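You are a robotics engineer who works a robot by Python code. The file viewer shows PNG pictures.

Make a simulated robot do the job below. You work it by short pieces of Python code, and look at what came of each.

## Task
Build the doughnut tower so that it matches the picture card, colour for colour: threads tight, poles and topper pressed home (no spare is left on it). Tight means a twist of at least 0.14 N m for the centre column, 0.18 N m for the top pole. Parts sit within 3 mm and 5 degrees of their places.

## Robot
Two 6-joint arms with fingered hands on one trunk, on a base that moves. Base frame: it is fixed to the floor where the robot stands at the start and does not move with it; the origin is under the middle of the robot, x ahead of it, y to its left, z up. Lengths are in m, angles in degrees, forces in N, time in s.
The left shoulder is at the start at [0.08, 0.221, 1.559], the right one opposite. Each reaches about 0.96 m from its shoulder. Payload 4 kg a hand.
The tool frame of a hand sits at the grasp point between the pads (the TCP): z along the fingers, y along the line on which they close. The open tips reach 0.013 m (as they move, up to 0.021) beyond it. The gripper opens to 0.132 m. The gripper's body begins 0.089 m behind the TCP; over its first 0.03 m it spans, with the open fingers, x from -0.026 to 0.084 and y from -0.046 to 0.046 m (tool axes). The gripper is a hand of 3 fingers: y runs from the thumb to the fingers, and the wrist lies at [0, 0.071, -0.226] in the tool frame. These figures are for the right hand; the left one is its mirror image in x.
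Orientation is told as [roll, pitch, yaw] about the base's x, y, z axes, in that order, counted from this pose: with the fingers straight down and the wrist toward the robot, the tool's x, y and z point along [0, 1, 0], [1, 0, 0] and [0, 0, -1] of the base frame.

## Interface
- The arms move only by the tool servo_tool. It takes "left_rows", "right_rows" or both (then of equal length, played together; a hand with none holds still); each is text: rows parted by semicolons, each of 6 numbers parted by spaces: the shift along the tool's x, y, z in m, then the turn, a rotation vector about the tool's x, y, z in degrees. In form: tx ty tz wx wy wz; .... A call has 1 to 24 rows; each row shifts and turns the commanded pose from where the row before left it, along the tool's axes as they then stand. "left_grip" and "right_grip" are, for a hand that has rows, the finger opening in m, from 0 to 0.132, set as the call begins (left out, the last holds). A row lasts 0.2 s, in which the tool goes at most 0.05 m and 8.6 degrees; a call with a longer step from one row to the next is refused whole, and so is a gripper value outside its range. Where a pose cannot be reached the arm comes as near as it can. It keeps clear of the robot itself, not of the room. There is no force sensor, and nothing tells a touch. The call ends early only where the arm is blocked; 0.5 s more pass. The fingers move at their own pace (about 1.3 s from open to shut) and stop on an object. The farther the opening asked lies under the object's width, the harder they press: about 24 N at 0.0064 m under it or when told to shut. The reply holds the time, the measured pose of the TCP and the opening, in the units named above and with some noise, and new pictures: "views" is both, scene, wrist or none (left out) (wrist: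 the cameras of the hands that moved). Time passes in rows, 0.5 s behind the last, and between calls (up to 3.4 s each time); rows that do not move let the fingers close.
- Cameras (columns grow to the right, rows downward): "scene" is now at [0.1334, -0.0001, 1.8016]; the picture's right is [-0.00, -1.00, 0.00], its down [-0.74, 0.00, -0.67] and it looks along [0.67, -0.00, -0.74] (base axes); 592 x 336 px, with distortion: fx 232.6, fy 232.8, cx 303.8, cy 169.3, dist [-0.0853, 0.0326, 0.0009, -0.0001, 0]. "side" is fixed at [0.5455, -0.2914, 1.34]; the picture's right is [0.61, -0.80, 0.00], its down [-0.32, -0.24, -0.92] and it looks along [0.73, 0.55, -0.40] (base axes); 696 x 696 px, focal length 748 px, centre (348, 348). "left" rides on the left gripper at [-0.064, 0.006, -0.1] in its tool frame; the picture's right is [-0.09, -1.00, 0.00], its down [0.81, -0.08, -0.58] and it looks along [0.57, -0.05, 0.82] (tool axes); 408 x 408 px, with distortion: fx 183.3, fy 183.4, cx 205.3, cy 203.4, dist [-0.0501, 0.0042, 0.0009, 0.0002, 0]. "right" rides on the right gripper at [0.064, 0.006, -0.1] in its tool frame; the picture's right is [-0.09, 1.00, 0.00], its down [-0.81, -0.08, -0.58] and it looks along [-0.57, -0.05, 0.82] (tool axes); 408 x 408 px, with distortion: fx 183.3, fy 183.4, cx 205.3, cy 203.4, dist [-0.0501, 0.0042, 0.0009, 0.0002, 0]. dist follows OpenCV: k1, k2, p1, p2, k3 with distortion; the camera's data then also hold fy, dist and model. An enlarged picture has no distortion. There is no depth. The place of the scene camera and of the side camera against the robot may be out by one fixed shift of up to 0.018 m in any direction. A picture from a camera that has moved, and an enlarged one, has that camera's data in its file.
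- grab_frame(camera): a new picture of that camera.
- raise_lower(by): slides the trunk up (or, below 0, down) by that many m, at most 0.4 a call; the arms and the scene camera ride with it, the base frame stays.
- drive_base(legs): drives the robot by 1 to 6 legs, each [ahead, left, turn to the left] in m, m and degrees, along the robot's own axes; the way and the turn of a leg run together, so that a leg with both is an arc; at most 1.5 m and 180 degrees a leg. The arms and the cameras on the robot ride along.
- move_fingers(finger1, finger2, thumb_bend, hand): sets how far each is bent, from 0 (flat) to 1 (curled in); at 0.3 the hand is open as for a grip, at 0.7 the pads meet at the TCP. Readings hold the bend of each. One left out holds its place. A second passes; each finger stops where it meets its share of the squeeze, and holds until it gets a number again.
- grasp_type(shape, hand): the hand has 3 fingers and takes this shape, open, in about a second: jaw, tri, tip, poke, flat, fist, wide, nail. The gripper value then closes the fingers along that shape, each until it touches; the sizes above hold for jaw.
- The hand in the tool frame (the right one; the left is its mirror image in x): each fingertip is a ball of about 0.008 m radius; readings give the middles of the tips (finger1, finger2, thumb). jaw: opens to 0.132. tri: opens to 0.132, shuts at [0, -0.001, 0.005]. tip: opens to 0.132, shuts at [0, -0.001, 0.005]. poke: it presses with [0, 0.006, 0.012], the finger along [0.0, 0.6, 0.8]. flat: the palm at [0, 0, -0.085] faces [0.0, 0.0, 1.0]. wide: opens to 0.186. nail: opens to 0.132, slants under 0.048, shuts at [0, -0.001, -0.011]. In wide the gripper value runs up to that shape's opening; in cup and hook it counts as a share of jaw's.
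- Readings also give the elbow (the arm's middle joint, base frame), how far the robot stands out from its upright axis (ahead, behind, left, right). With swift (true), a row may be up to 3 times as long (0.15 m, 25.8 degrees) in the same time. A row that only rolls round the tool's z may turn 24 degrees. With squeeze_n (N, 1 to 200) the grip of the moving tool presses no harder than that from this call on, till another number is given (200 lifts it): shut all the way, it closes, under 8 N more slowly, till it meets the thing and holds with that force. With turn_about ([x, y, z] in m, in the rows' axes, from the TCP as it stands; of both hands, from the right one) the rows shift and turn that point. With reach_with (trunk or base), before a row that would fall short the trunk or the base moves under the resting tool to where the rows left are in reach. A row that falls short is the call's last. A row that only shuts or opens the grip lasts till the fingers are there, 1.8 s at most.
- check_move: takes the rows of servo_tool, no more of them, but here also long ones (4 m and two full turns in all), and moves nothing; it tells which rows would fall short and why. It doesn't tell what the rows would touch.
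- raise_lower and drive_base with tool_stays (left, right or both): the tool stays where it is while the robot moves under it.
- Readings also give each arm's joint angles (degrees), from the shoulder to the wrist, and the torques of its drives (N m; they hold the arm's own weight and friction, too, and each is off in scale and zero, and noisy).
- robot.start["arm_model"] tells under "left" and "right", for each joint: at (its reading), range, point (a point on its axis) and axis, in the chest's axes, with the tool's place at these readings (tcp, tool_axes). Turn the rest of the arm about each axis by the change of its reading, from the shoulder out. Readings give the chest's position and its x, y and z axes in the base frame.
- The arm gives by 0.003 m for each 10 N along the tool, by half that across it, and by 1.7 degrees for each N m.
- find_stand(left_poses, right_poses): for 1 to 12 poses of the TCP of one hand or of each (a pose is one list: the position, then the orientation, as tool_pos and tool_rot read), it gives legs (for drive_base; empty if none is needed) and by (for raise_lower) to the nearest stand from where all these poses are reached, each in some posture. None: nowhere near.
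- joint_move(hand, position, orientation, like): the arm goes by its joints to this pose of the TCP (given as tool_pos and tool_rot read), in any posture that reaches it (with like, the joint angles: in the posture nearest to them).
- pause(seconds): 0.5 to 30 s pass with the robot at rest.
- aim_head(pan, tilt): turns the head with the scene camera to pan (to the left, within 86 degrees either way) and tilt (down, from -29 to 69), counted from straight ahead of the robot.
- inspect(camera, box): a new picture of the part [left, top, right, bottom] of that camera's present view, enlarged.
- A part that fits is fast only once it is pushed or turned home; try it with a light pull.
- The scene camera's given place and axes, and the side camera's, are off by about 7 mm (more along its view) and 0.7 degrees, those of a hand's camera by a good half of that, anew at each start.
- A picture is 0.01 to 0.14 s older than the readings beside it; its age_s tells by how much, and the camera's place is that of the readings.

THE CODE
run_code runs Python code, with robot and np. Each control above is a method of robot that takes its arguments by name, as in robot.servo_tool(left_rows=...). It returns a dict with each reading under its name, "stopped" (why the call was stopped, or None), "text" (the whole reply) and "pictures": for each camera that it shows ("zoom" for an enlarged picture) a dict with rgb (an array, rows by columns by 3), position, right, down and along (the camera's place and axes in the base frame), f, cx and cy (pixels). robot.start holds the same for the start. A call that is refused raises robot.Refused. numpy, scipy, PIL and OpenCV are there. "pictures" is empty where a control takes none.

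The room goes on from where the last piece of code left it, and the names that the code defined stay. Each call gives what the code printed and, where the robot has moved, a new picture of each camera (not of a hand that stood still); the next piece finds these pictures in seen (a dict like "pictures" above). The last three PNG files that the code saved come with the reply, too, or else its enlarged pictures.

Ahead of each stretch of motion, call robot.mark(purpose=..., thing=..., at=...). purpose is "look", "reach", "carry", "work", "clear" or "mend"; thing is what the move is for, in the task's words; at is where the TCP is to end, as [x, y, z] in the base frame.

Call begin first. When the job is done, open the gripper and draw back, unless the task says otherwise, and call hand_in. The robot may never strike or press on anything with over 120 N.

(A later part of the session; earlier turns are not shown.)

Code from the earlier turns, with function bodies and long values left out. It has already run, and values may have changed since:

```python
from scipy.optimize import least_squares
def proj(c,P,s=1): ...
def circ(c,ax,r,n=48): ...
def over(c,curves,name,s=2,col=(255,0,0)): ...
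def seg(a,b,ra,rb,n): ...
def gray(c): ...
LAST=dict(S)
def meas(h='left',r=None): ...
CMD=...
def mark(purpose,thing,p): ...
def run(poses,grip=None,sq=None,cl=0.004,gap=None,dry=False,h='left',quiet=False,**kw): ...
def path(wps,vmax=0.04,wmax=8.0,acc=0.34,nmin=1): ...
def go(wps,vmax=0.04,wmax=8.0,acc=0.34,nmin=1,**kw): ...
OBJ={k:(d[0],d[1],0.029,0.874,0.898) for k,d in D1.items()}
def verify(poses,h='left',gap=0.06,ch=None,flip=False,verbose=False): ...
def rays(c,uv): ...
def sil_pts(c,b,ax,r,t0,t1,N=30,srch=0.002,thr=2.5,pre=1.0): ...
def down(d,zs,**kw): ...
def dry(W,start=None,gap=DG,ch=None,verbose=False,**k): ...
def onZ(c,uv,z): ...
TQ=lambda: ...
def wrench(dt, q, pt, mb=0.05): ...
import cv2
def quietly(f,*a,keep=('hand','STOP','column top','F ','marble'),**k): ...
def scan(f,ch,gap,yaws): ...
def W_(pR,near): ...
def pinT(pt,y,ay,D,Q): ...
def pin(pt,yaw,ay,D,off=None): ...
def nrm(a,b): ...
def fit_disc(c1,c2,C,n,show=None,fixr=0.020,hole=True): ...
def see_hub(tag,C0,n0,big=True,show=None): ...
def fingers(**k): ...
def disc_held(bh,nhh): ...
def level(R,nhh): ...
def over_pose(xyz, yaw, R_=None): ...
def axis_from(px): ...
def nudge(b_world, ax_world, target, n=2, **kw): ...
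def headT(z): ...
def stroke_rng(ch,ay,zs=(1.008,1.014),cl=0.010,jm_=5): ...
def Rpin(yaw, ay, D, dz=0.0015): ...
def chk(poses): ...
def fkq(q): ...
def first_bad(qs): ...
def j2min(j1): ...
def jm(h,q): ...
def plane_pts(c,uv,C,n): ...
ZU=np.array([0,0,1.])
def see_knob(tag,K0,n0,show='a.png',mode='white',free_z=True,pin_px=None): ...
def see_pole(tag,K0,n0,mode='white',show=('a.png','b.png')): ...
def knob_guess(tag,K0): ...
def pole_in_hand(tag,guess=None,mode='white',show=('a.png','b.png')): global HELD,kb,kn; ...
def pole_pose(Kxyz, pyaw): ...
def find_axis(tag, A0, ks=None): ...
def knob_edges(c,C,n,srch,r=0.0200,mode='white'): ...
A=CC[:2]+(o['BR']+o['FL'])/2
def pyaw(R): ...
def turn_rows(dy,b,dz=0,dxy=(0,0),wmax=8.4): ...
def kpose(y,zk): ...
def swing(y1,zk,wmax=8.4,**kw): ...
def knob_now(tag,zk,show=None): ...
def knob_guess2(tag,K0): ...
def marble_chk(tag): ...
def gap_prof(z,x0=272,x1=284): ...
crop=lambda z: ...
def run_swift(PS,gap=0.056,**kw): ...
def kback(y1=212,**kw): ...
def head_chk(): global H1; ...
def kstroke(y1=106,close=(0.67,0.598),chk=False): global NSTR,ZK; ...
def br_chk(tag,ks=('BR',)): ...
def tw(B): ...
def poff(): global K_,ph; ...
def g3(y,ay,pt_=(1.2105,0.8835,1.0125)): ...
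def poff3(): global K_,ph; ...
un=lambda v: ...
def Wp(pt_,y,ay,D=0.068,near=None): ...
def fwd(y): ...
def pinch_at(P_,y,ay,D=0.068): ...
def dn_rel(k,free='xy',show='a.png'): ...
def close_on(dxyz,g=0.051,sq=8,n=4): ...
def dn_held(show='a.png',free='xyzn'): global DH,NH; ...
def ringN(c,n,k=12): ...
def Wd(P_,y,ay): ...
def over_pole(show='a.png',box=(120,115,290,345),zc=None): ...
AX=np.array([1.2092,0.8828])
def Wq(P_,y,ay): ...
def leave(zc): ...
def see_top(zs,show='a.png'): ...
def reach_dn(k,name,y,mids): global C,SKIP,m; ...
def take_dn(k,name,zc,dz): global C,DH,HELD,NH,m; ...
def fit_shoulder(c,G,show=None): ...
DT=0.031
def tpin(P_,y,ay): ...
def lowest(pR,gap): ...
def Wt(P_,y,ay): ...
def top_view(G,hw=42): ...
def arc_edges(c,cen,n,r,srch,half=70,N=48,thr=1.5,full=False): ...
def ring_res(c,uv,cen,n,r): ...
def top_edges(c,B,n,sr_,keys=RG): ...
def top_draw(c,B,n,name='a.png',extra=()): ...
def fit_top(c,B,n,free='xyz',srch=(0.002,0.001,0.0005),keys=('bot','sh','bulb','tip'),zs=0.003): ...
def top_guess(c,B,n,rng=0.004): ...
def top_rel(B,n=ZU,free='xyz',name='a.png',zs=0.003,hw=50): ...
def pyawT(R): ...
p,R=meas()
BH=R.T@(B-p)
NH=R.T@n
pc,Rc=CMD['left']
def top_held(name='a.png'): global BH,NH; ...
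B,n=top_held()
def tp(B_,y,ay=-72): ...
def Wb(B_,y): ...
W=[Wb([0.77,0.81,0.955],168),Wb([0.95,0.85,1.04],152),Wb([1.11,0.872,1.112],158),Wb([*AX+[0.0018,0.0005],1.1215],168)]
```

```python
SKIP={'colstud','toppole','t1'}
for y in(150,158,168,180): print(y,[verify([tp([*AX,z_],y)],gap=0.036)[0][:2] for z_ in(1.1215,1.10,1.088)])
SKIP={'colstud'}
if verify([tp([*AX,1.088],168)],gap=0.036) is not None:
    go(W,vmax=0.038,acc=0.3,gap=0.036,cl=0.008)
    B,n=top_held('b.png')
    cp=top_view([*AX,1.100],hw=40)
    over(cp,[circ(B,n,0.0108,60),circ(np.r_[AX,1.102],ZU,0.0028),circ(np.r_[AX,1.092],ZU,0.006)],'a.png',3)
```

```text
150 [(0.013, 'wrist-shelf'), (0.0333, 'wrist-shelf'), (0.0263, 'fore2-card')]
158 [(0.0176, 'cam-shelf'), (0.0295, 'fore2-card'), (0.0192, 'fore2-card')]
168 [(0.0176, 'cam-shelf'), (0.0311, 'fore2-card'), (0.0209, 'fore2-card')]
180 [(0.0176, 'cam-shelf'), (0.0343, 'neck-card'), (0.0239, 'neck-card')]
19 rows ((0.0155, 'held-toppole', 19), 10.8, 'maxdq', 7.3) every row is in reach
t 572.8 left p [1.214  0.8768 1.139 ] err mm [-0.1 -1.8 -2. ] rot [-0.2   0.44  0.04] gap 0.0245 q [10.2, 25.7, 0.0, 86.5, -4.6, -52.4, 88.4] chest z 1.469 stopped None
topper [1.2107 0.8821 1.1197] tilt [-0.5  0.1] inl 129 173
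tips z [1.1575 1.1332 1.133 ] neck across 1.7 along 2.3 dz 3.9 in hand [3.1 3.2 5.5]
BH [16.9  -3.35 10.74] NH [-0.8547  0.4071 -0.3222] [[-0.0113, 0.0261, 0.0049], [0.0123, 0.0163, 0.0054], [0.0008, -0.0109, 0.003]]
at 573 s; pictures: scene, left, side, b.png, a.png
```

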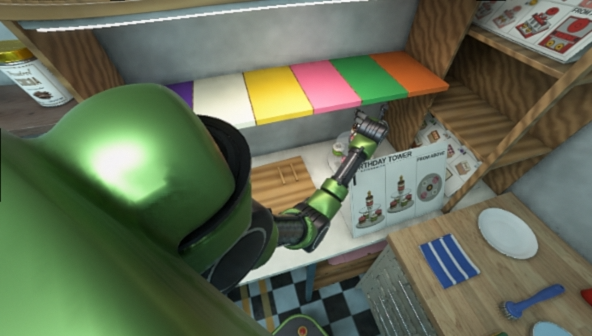

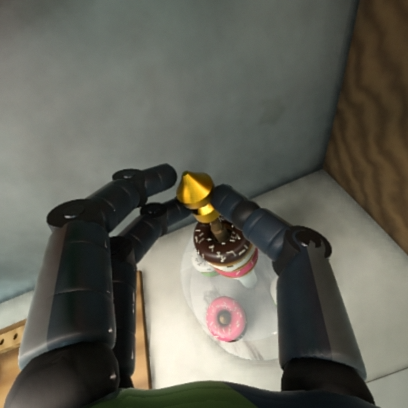

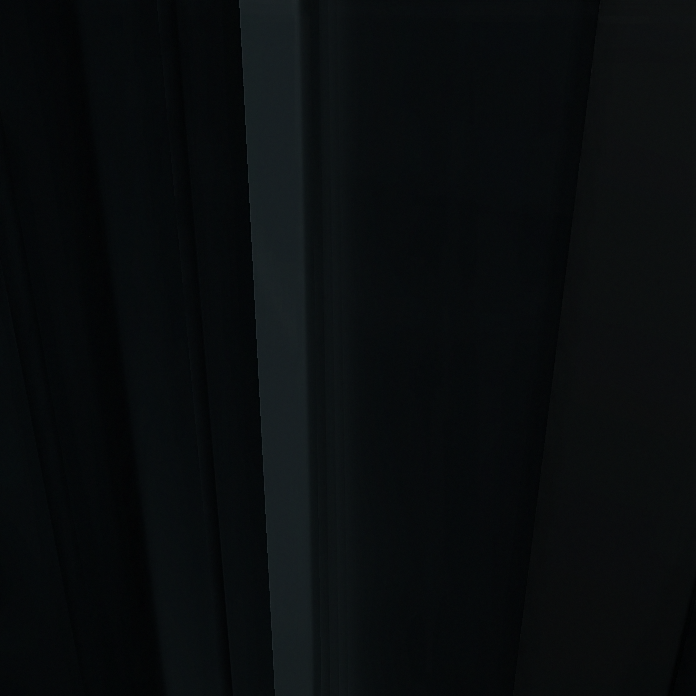

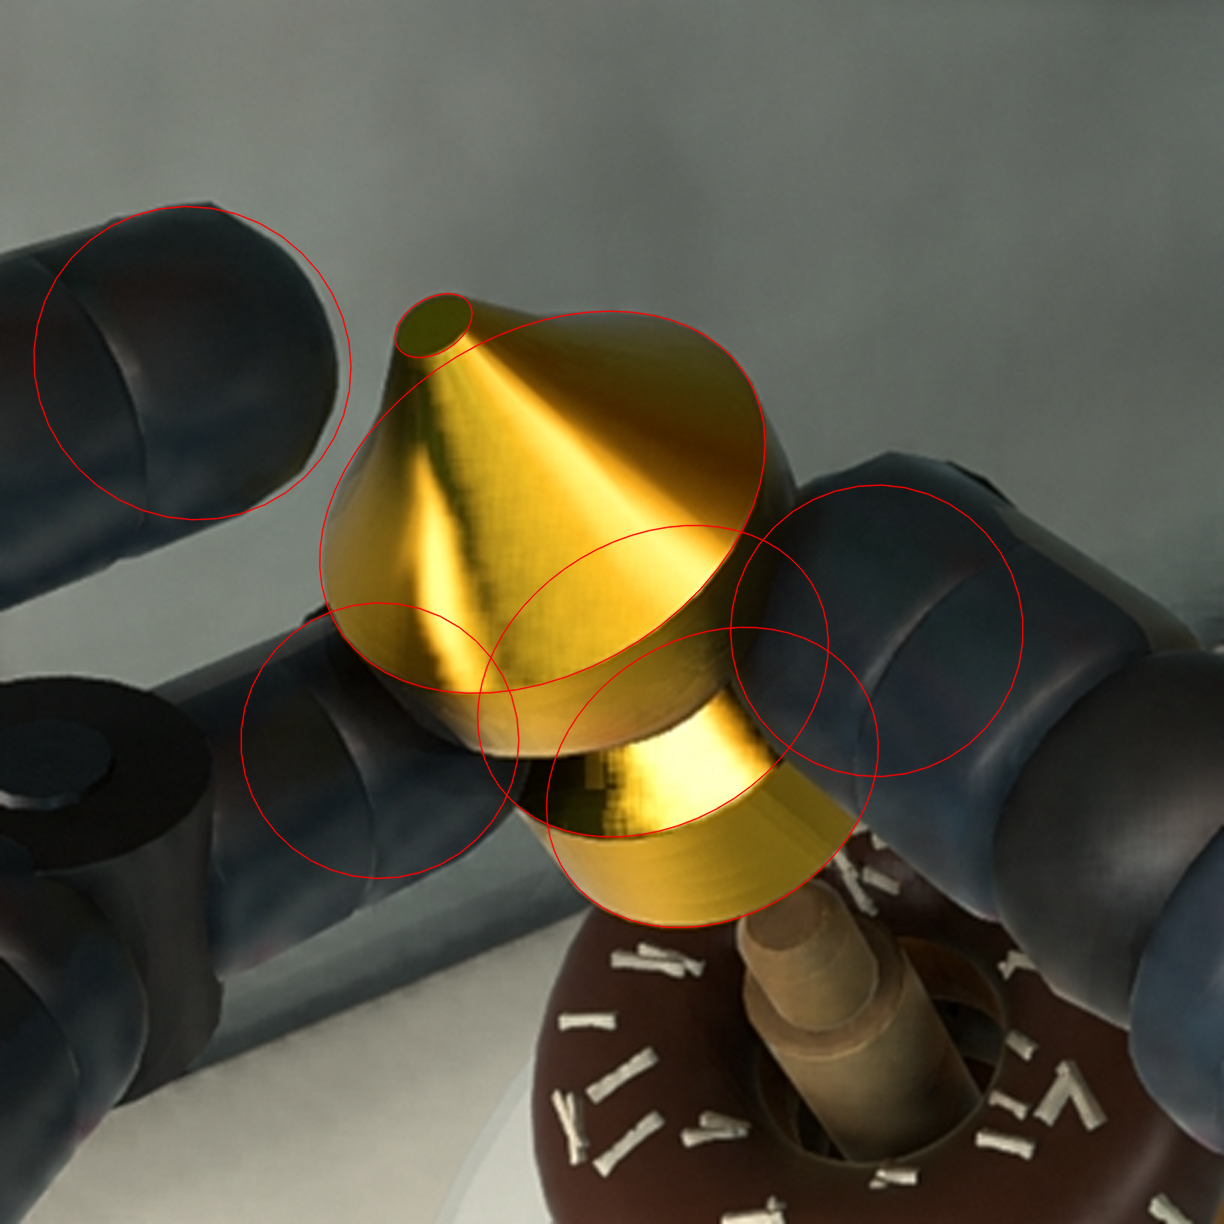

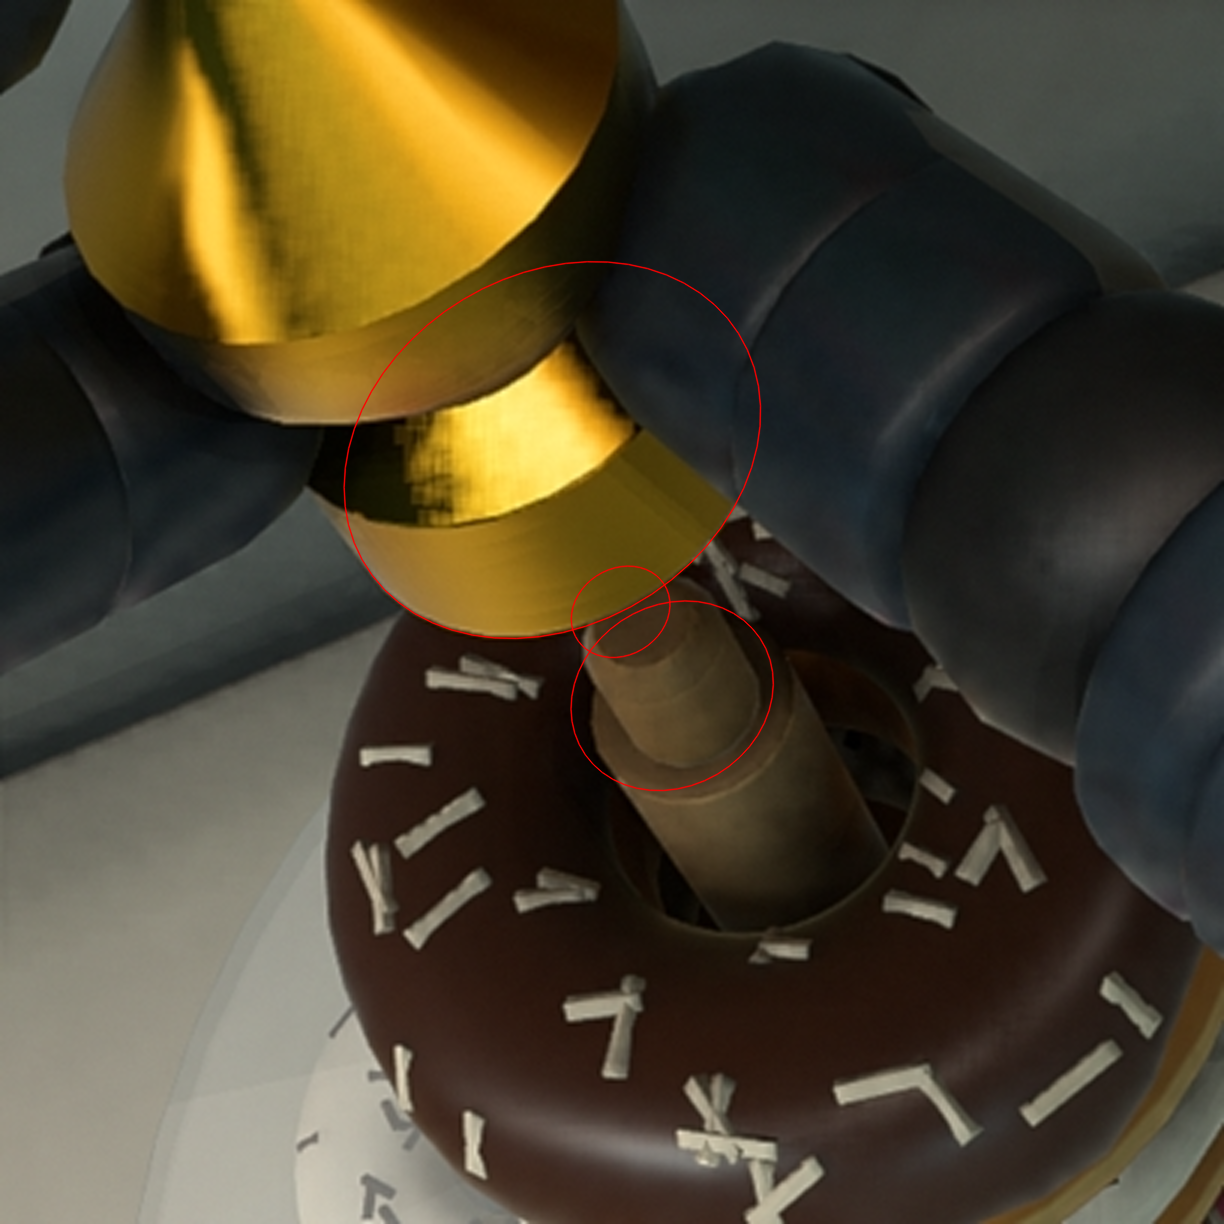

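```python
cq=top_view([*AX,1.092],hw=34)
def fit_rod(c,S,free_z=True,zs=0.002,parts=('sh','sil','top')):
    S=np.array(S,float);S0=S.copy()
    for sr_ in(0.0008,0.0005,0.0003):
        e1=arc_edges(c,S-[0,0,0.0003],ZU,0.006,sr_,half=60,thr=0.8);e2=sil_pts(c,S,ZU,0.006,-0.016,-0.003,N=24,srch=sr_,thr=0.8);e3=arc_edges(c,S+[0,0,0.010],ZU,0.0028,sr_,half=90,thr=0.6,N=24);e4=arc_edges(c,S,ZU,0.004,sr_*0.7,half=60,thr=0.6,N=24)
        def f(x):
            s_=S+x;d=rays(c,e2);nn=np.cross(d,ZU);nn/=np.linalg.norm(nn,axis=1)[:,None];r2=np.abs(nn@(s_-c['position']))-0.00597
            return np.r_[ring_res(c,e1,s_-[0,0,0.0003],ZU,0.00597)/0.0001,r2/0.0001,ring_res(c,e3,s_+[0,0,0.010],ZU,0.0028)/0.0002,ring_res(c,e4,s_,ZU,0.004)/0.0002,(s_[2]-S0[2])/zs*3]
        s=least_squares(f,np.zeros(3),loss='cauchy',x_scale=1e-3);S=S+s.x
    print('shoulder',S.round(4),'inl',(np.abs(s.fun)<1).sum(),len(s.fun),len(e1),len(e2),len(e3),len(e4));return S
G=onZ(cp,(695/3,703/3),1.092);print(G)
S=fit_rod(cq,G,zs=0.02);S2=fit_rod(cq,G,zs=0.0001)
o=br_chk('m',('FL',));print('axis by FL',(A+o['FL']/1000).round(4))
c2=dict(cq);c2['rgb']=(255*(cq['rgb']/255.)**0.6).astype(np.uint8)
over(c2,[circ(S-[0,0,0.0003],ZU,0.006),circ(S,ZU,0.004),circ(S+[0,0,0.01],ZU,0.0028),circ(S-[0,0,0.014],ZU,0.006)],'a.png',3)
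print('camera',cq['position'],'B',B.round(4))
```

```text
[1.2103 0.8816 1.092 ]
shoulder [1.2102 0.8816 1.0926] inl 107 135 43 48 24 19
shoulder [1.2102 0.8819 1.092 ] inl 101 140 47 48 21 23
marble FL 7.4 [ 0.9 -0.7] | 
axis by FL [1.2107 0.8825]
camera [1.2248 0.8004 1.2291] B [1.2107 0.8821 1.1197]
at 573 s; pictures: b.png, a.png
```

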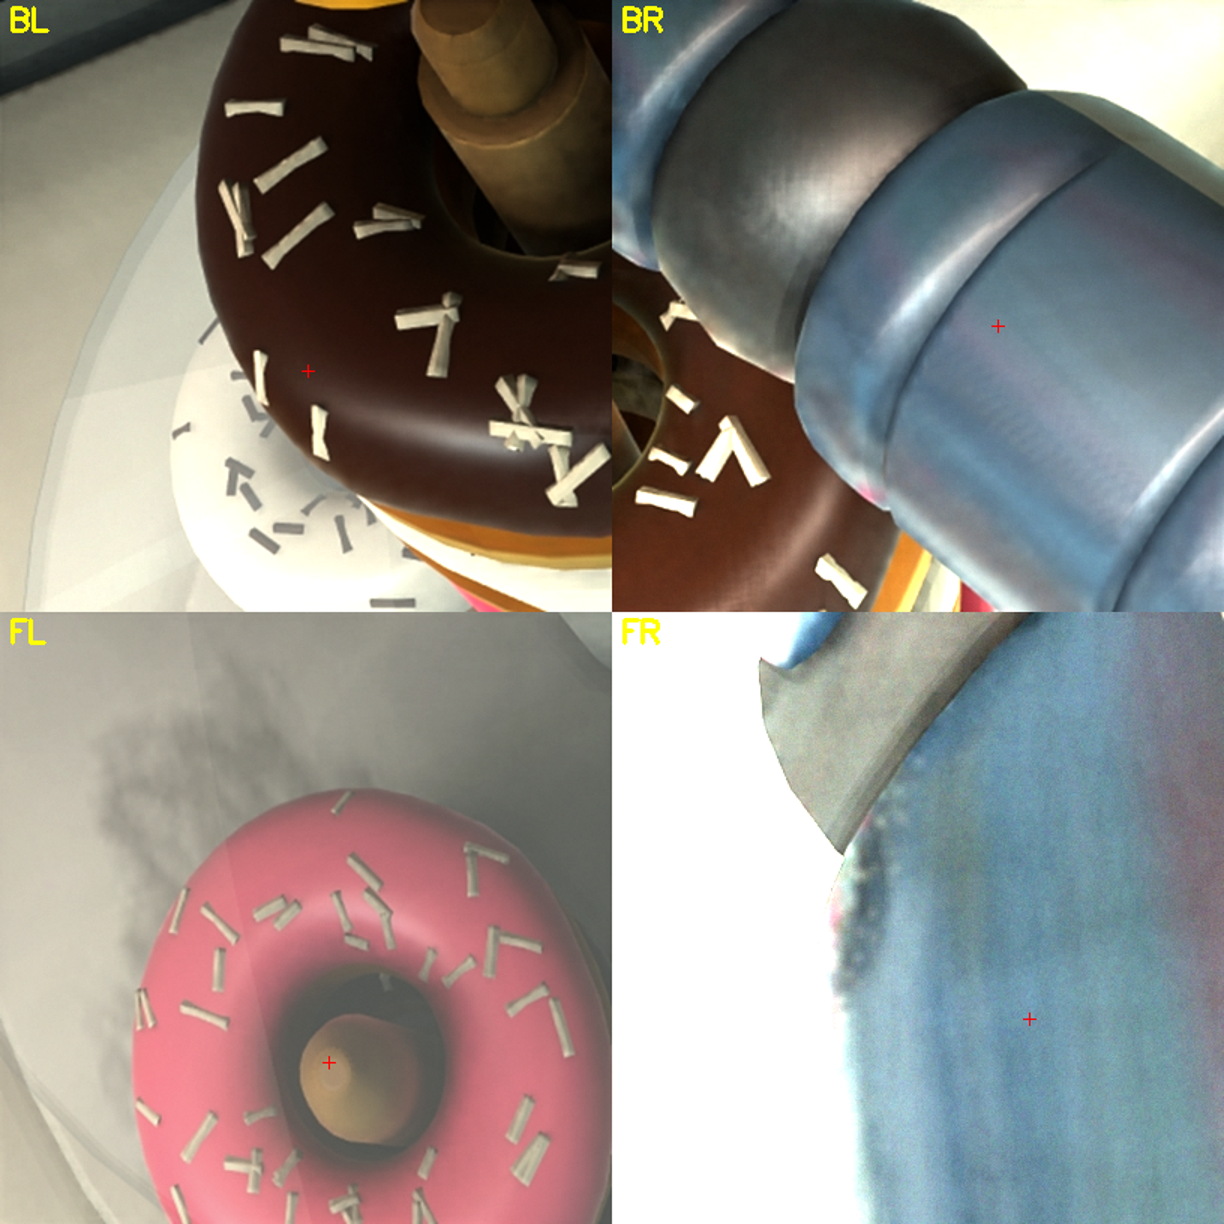

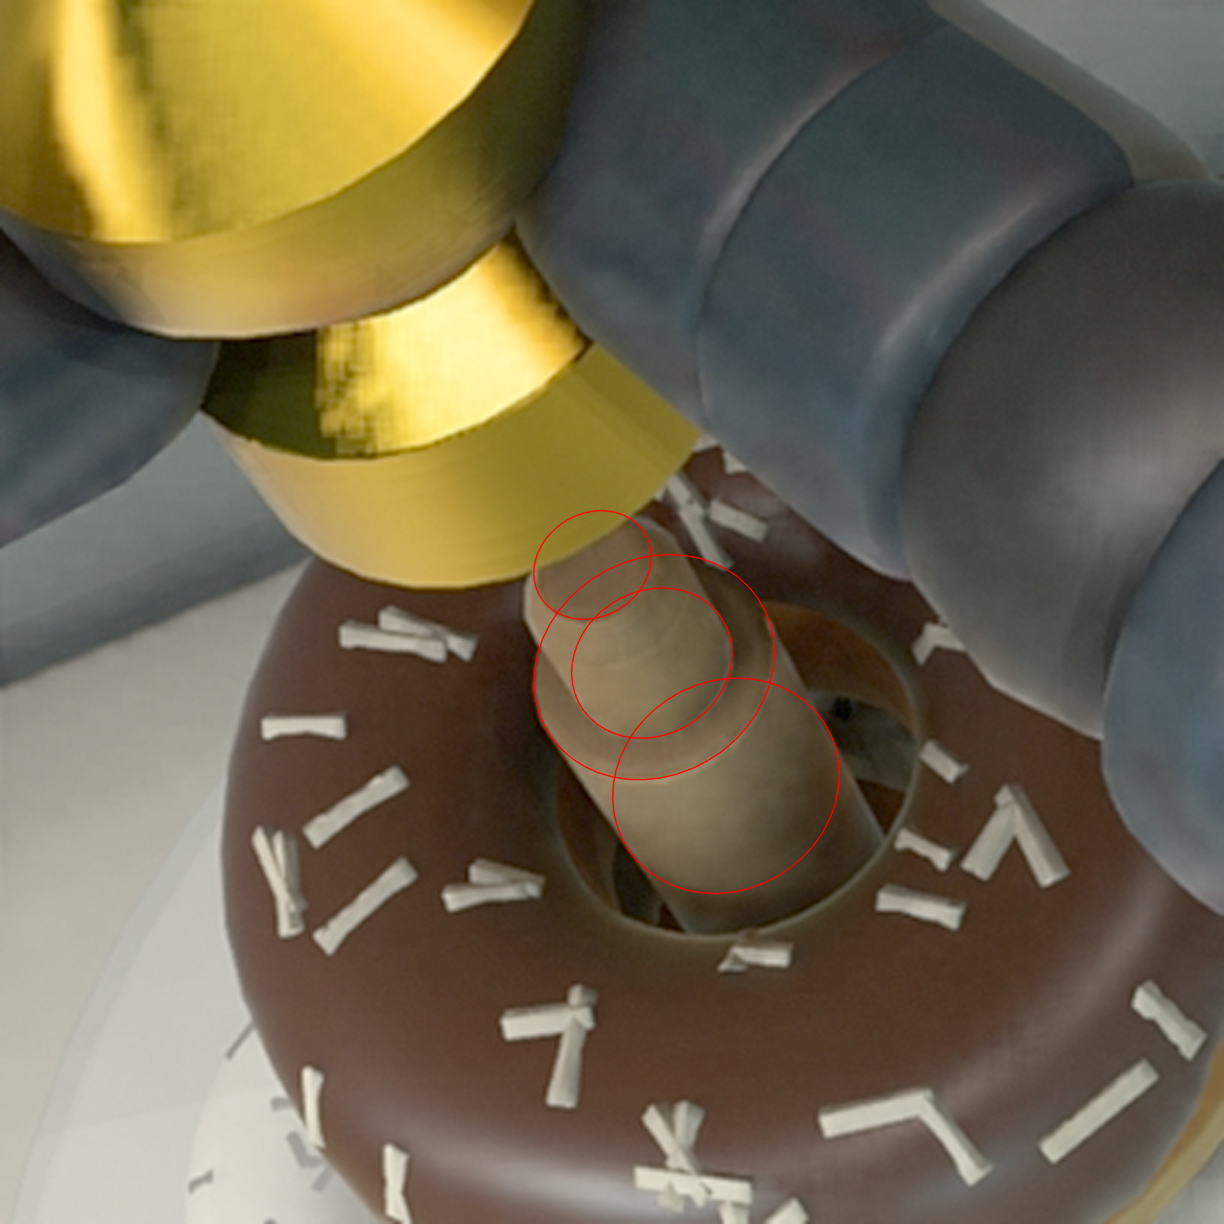

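```python
SKIP={'colstud','toppole'}
mark('carry','topper',[1.2138,0.8786,1.112])
down((-0.0005,0.0),(0.005,0.011,0.0145),gap=0.036)
def align(S,name='a.png'):
    global B,n
    B,n=quietly(top_held,'b.png',keep=('topper','BH'))
    c=top_view(S,hw=34);S=np.array(S,float)
    # coarse search of the shoulder's front edge and the rod's sides
    g=cv2.GaussianBlur(gray(c),(0,0),1.2);gm=np.hypot(cv2.Sobel(g,cv2.CV_32F,1,0),cv2.Sobel(g,cv2.CV_32F,0,1));gm=np.minimum(gm,np.percentile(gm,90))
    f_=c['position']-S;f_[2]=0;f_=un(f_);s_=np.cross(ZU,f_);a=np.radians(np.linspace(-55,55,30));zs_=np.linspace(-0.016,-0.005,15)
    P_=np.vstack([S-[0,0,0.0003]+0.006*(np.outer(np.cos(a),f_)+np.outer(np.sin(a),s_))]+[S+np.outer(zs_,ZU)+k*0.006*s_ for k in(1,-1)]);best_=(-1,None)
    for dx in np.arange(-0.003,0.003,0.0001):
        for dy in np.arange(-0.003,0.003,0.0001):
            u=proj(c,P_+[dx,dy,0]).astype(int).clip(0,407);sc=gm[u[:,1],u[:,0]].mean()
            if sc>best_[0]: best_=(sc,S+[dx,dy,0])
    S=best_[1];print('shoulder',S.round(4),'pin - socket mm',((S-B)*1000).round(1))
    c2=dict(c);c2['rgb']=(255*(c['rgb']/255.)**0.6).astype(np.uint8)
    over(c2,[circ(S-[0,0,0.0003],ZU,0.006),circ(S-[0,0,0.014],ZU,0.006),circ(B,n,0.0108,60)],name,3);return S
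S=align([1.2102,0.8819,1.092]);o=br_chk('m',('FL',));print('axis by FL',(A+o['FL']/1000).round(4));print(TQ())
```

```text
3 rows ((0.0195, 'held-t1', 3), 50.8, 'maxdq', 0.9) every row is in reach
t 573.9 left p [1.2116 0.8774 1.1244] err mm [-2.1 -1.1 -2. ] rot [-0.2   0.44  0.04] gap 0.0245 q [10.2, 24.9, 0.0, 85.2, -4.7, -50.4, 88.6] chest z 1.469 stopped None
topper [1.2082 0.8828 1.105 ] tilt [-0.5  0.1] inl 130 176
BH [16.95 -3.32 10.81] NH [-0.855   0.4064 -0.3222] [[-0.0113, 0.0261, 0.0049], [0.0123, 0.0163, 0.0054], [0.0008, -0.0109, 0.003]]
shoulder [1.2096 0.8824 1.092 ] pin - socket mm [  1.4  -0.4 -13. ]
marble FL 7.5 [0.5 0.1] | 
axis by FL [1.2103 0.8834]
[-0.39 19.65  0.97  8.04 -0.45  0.85 -0.26]
at 574 s; pictures: scene, left, side, a.png, b.png
```

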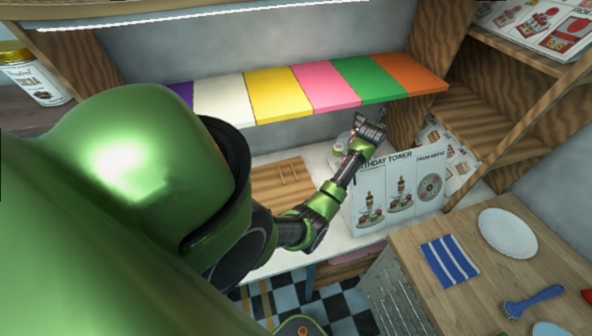

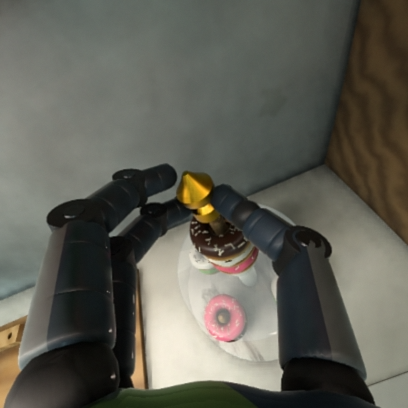

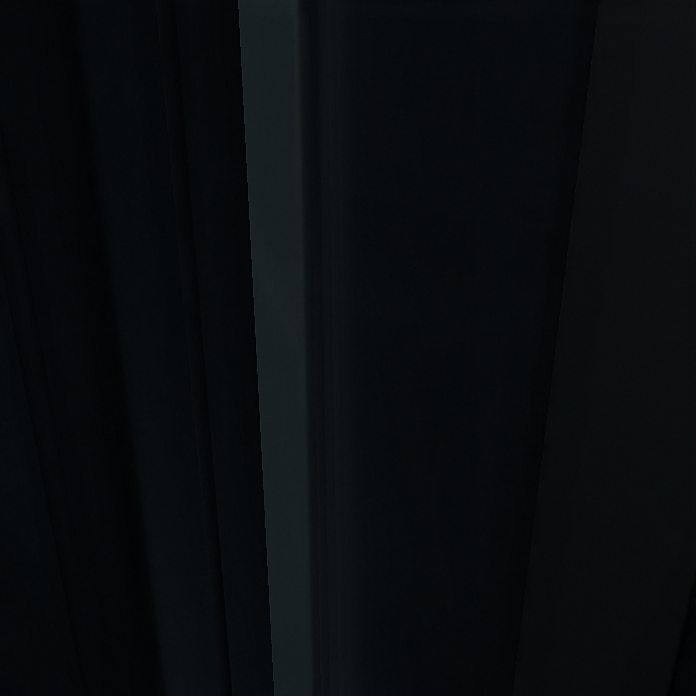

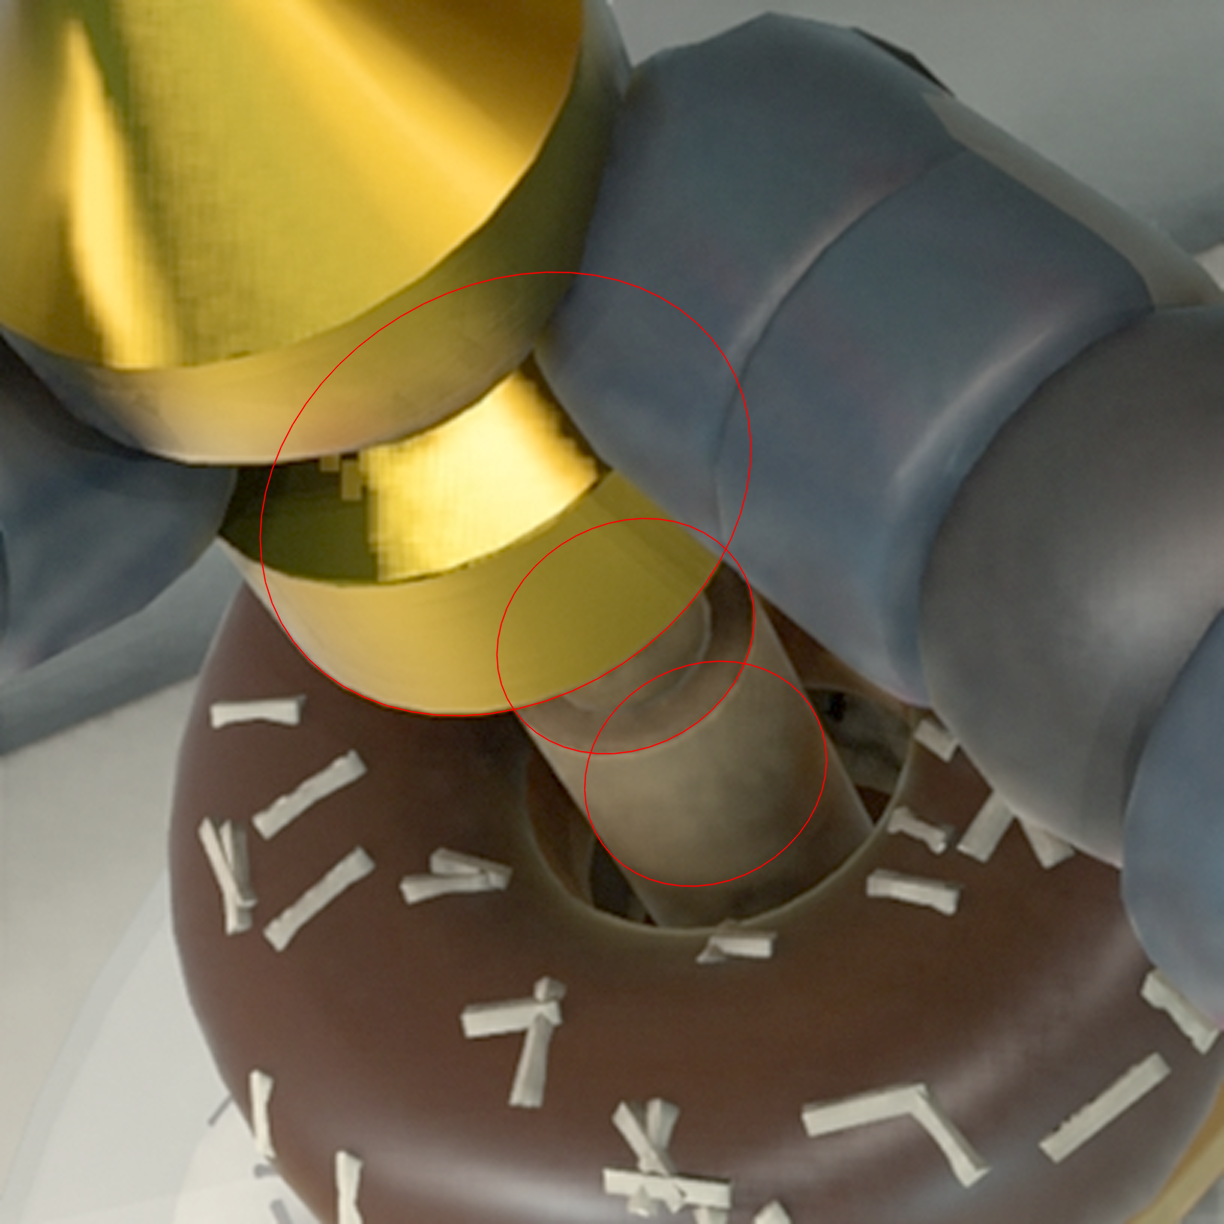

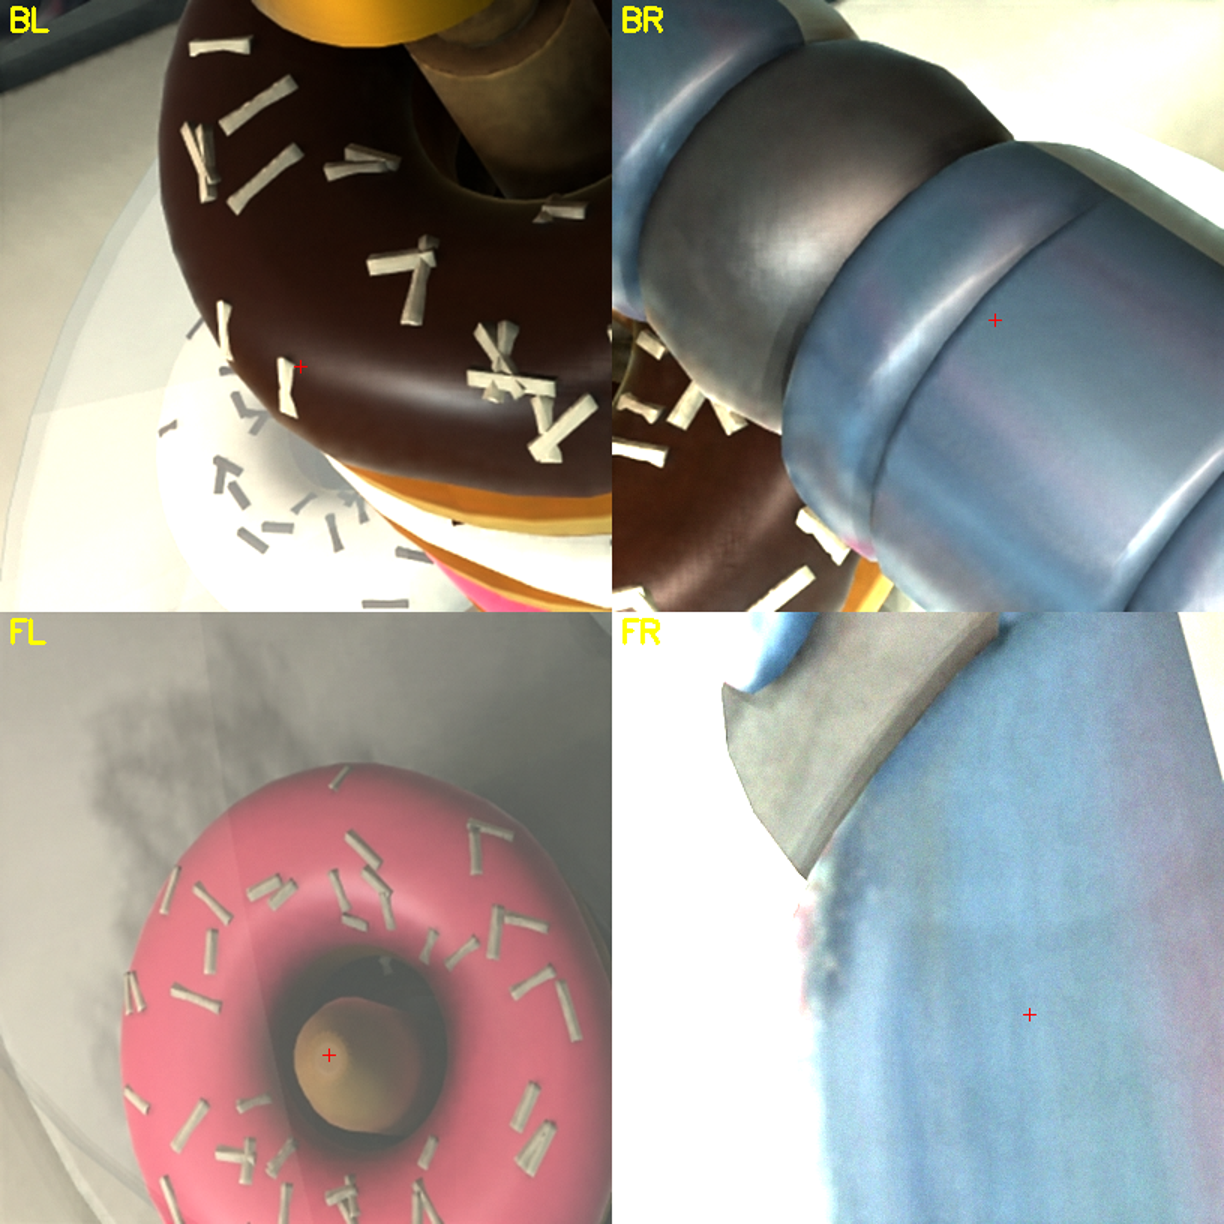

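```python
down((0.0013,-0.0001),(0.0008,0.0015),gap=0.036)
S=align(S);print(TQ())
```

```text
2 rows ((0.018, 'held-t1', 2), 50.9, 'maxdq', 0.1) every row is in reach
t 574.6 left p [1.2123 0.8765 1.1236] err mm [-2.7 -2.  -1.3] rot [-0.2   0.44  0.04] gap 0.0245 q [10.2, 25.0, 0.0, 84.9, -4.7, -50.1, 88.6] chest z 1.469 stopped None
topper [1.2089 0.8818 1.1043] tilt [-0.4  0.1] inl 133 176
BH [16.92 -3.31 10.78] NH [-0.8552  0.4058 -0.3225] [[-0.0113, 0.0261, 0.0049], [0.0123, 0.0163, 0.0054], [0.0008, -0.0109, 0.003]]
shoulder [1.2089 0.8808 1.092 ] pin - socket mm [  0.   -1.  -12.3]
[-0.57 18.89  0.89  9.1  -0.49  0.84 -0.3 ]
at 575 s; pictures: scene, side, b.png, a.png
```

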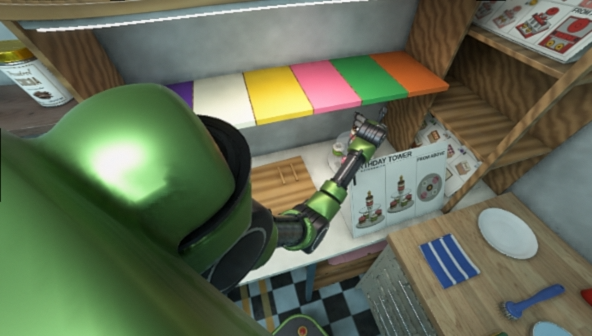

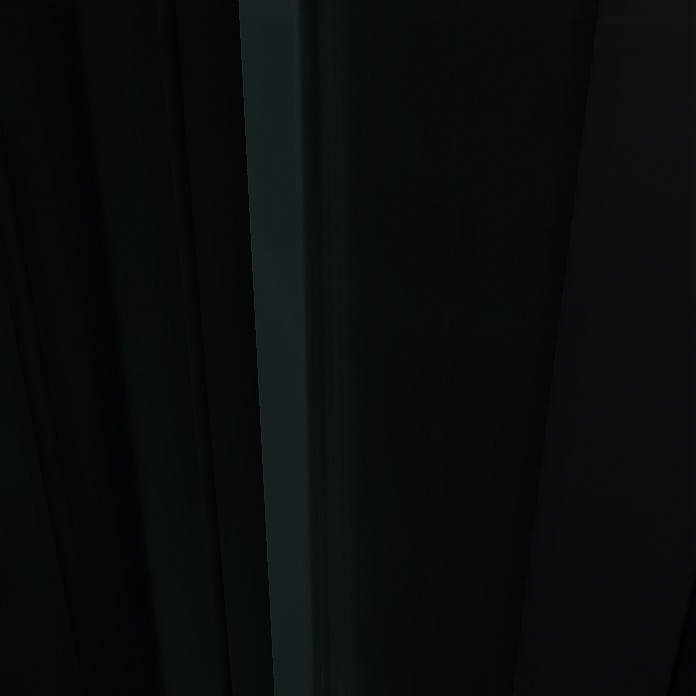

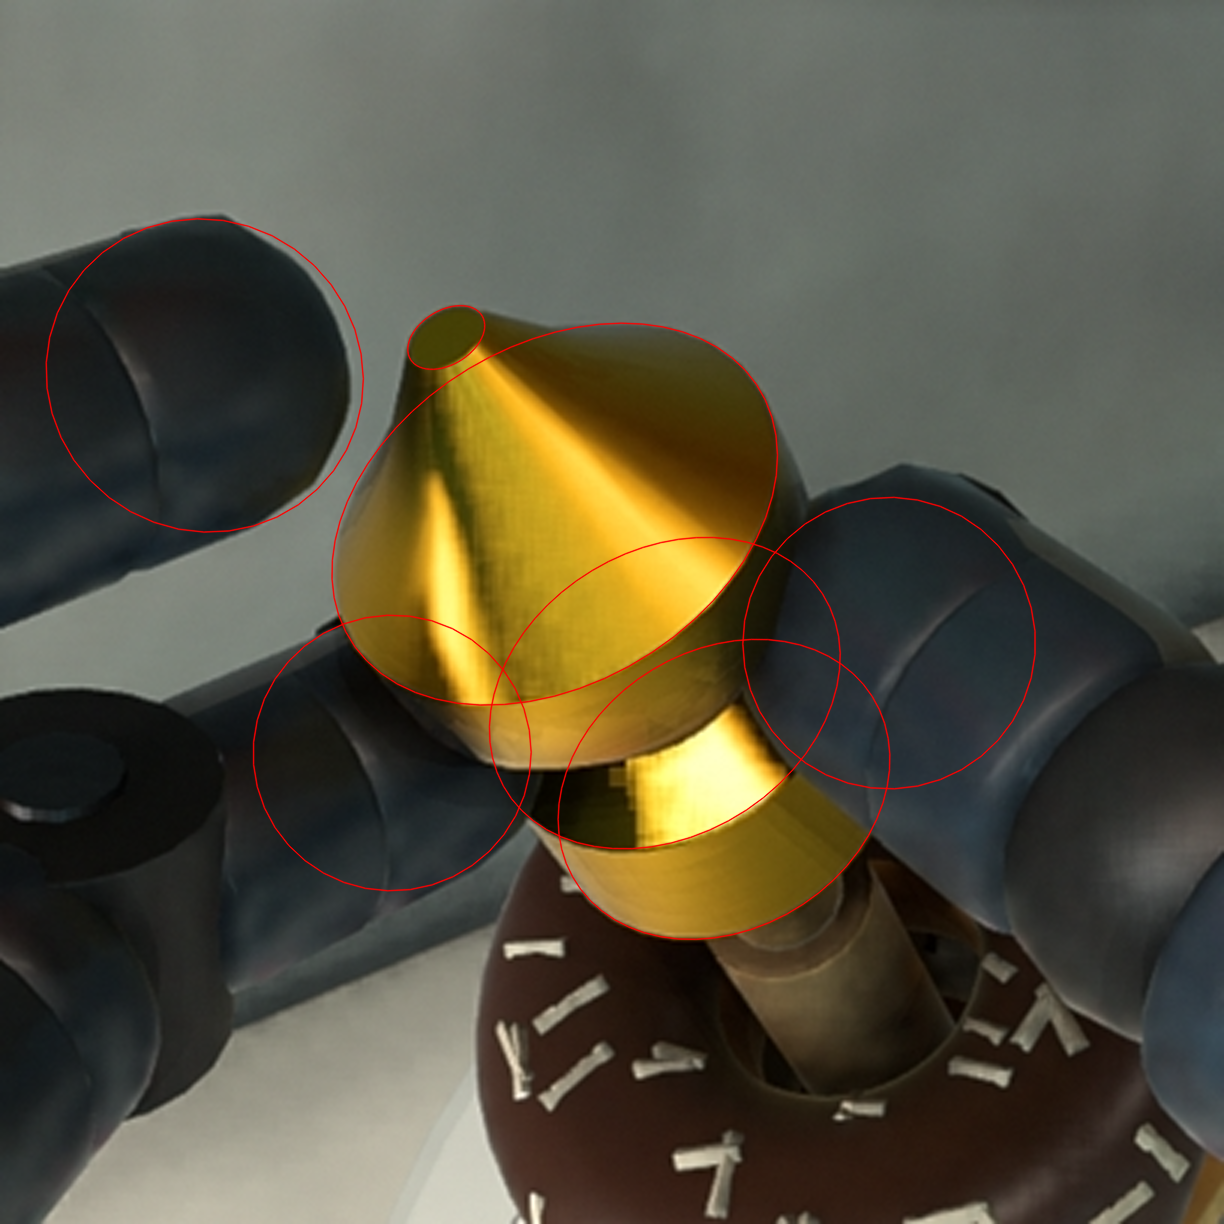

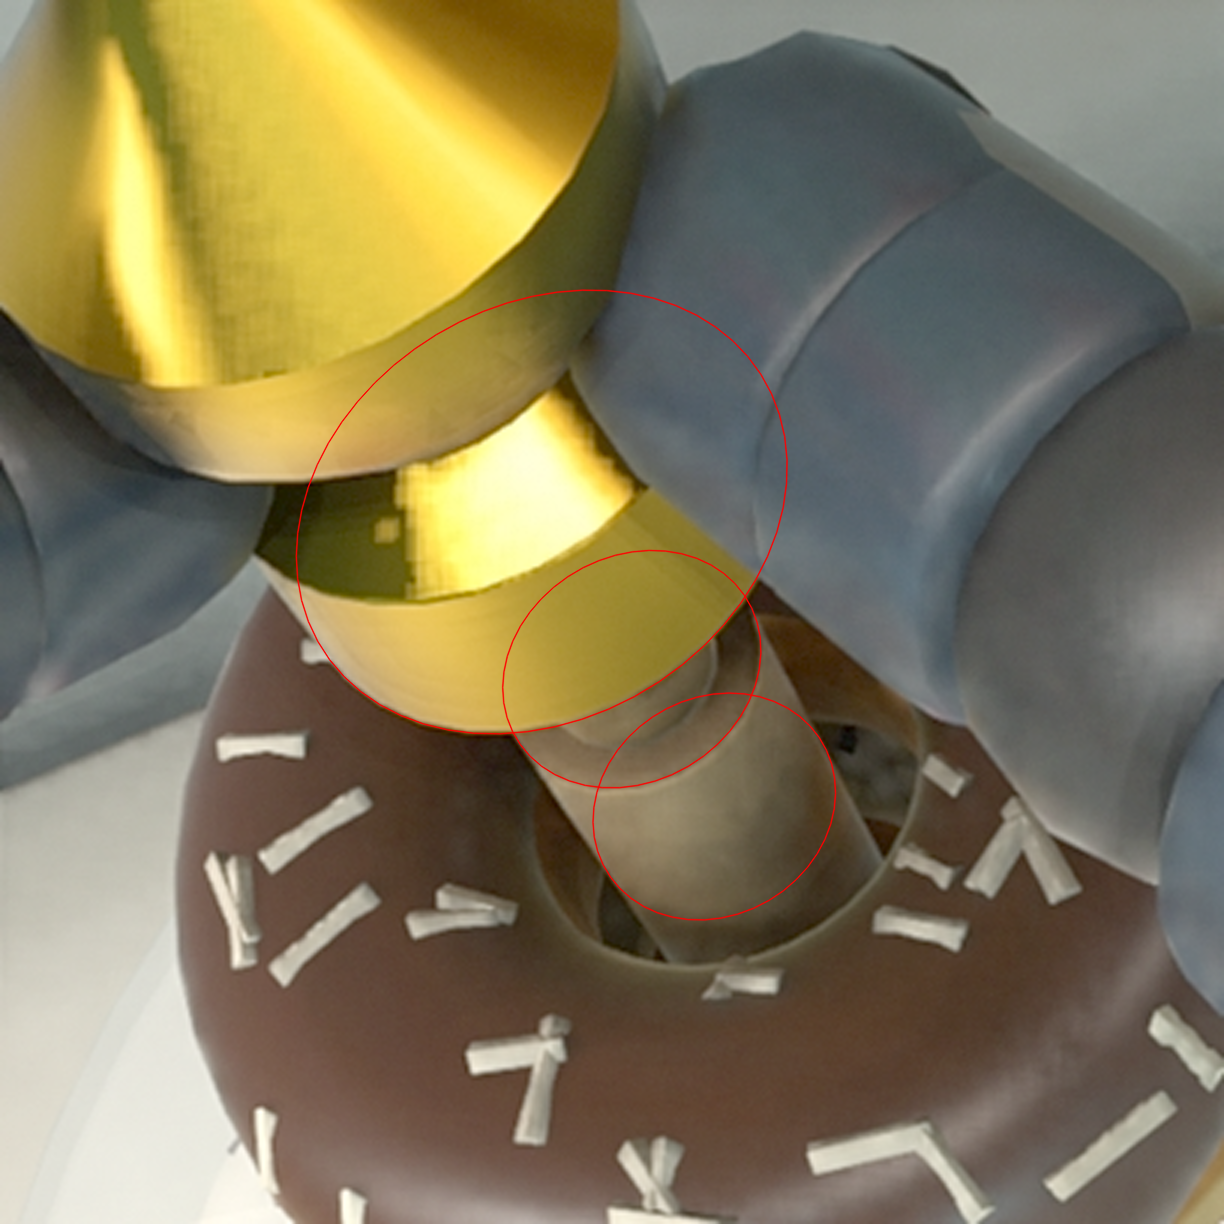

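```python
mark('work','topper',[1.2138,0.8786,1.108])
T0=TQ().copy()
down((0.0001,-0.0005),(0.002,0.004,0.006),gap=0.036)
S=align(S);pt2=B.copy();wrench(TQ()-T0,LAST['left_joint angles'],pt2)
```

```text
3 rows ((0.012, 'held-t1', 3), 50.7, 'maxdq', 0.3) every row is in reach
t 575.5 left p [1.2135 0.8753 1.118 ] err mm [-1.6 -2.7 -0.9] rot [-0.2   0.44  0.04] gap 0.0244 q [10.1, 24.9, 0.0, 84.0, -4.9, -49.2, 88.9] chest z 1.469 stopped None
topper [1.2101 0.8804 1.0988] tilt [-0.3  0.4] inl 115 179
BH [16.87 -3.26 10.52] NH [-0.8578  0.405  -0.3165] [[-0.0113, 0.0261, 0.0049], [0.0123, 0.0163, 0.0054], [0.0008, -0.0109, 0.003]]
shoulder [1.2099 0.8796 1.092 ] pin - socket mm [-0.2 -0.8 -6.8]
F [ 2.   1.8 -1.1] M [-0.01  0.    0.09] +- 0.124 chi 1.2
at 575 s; pictures: scene, left, side, b.png, a.png
```

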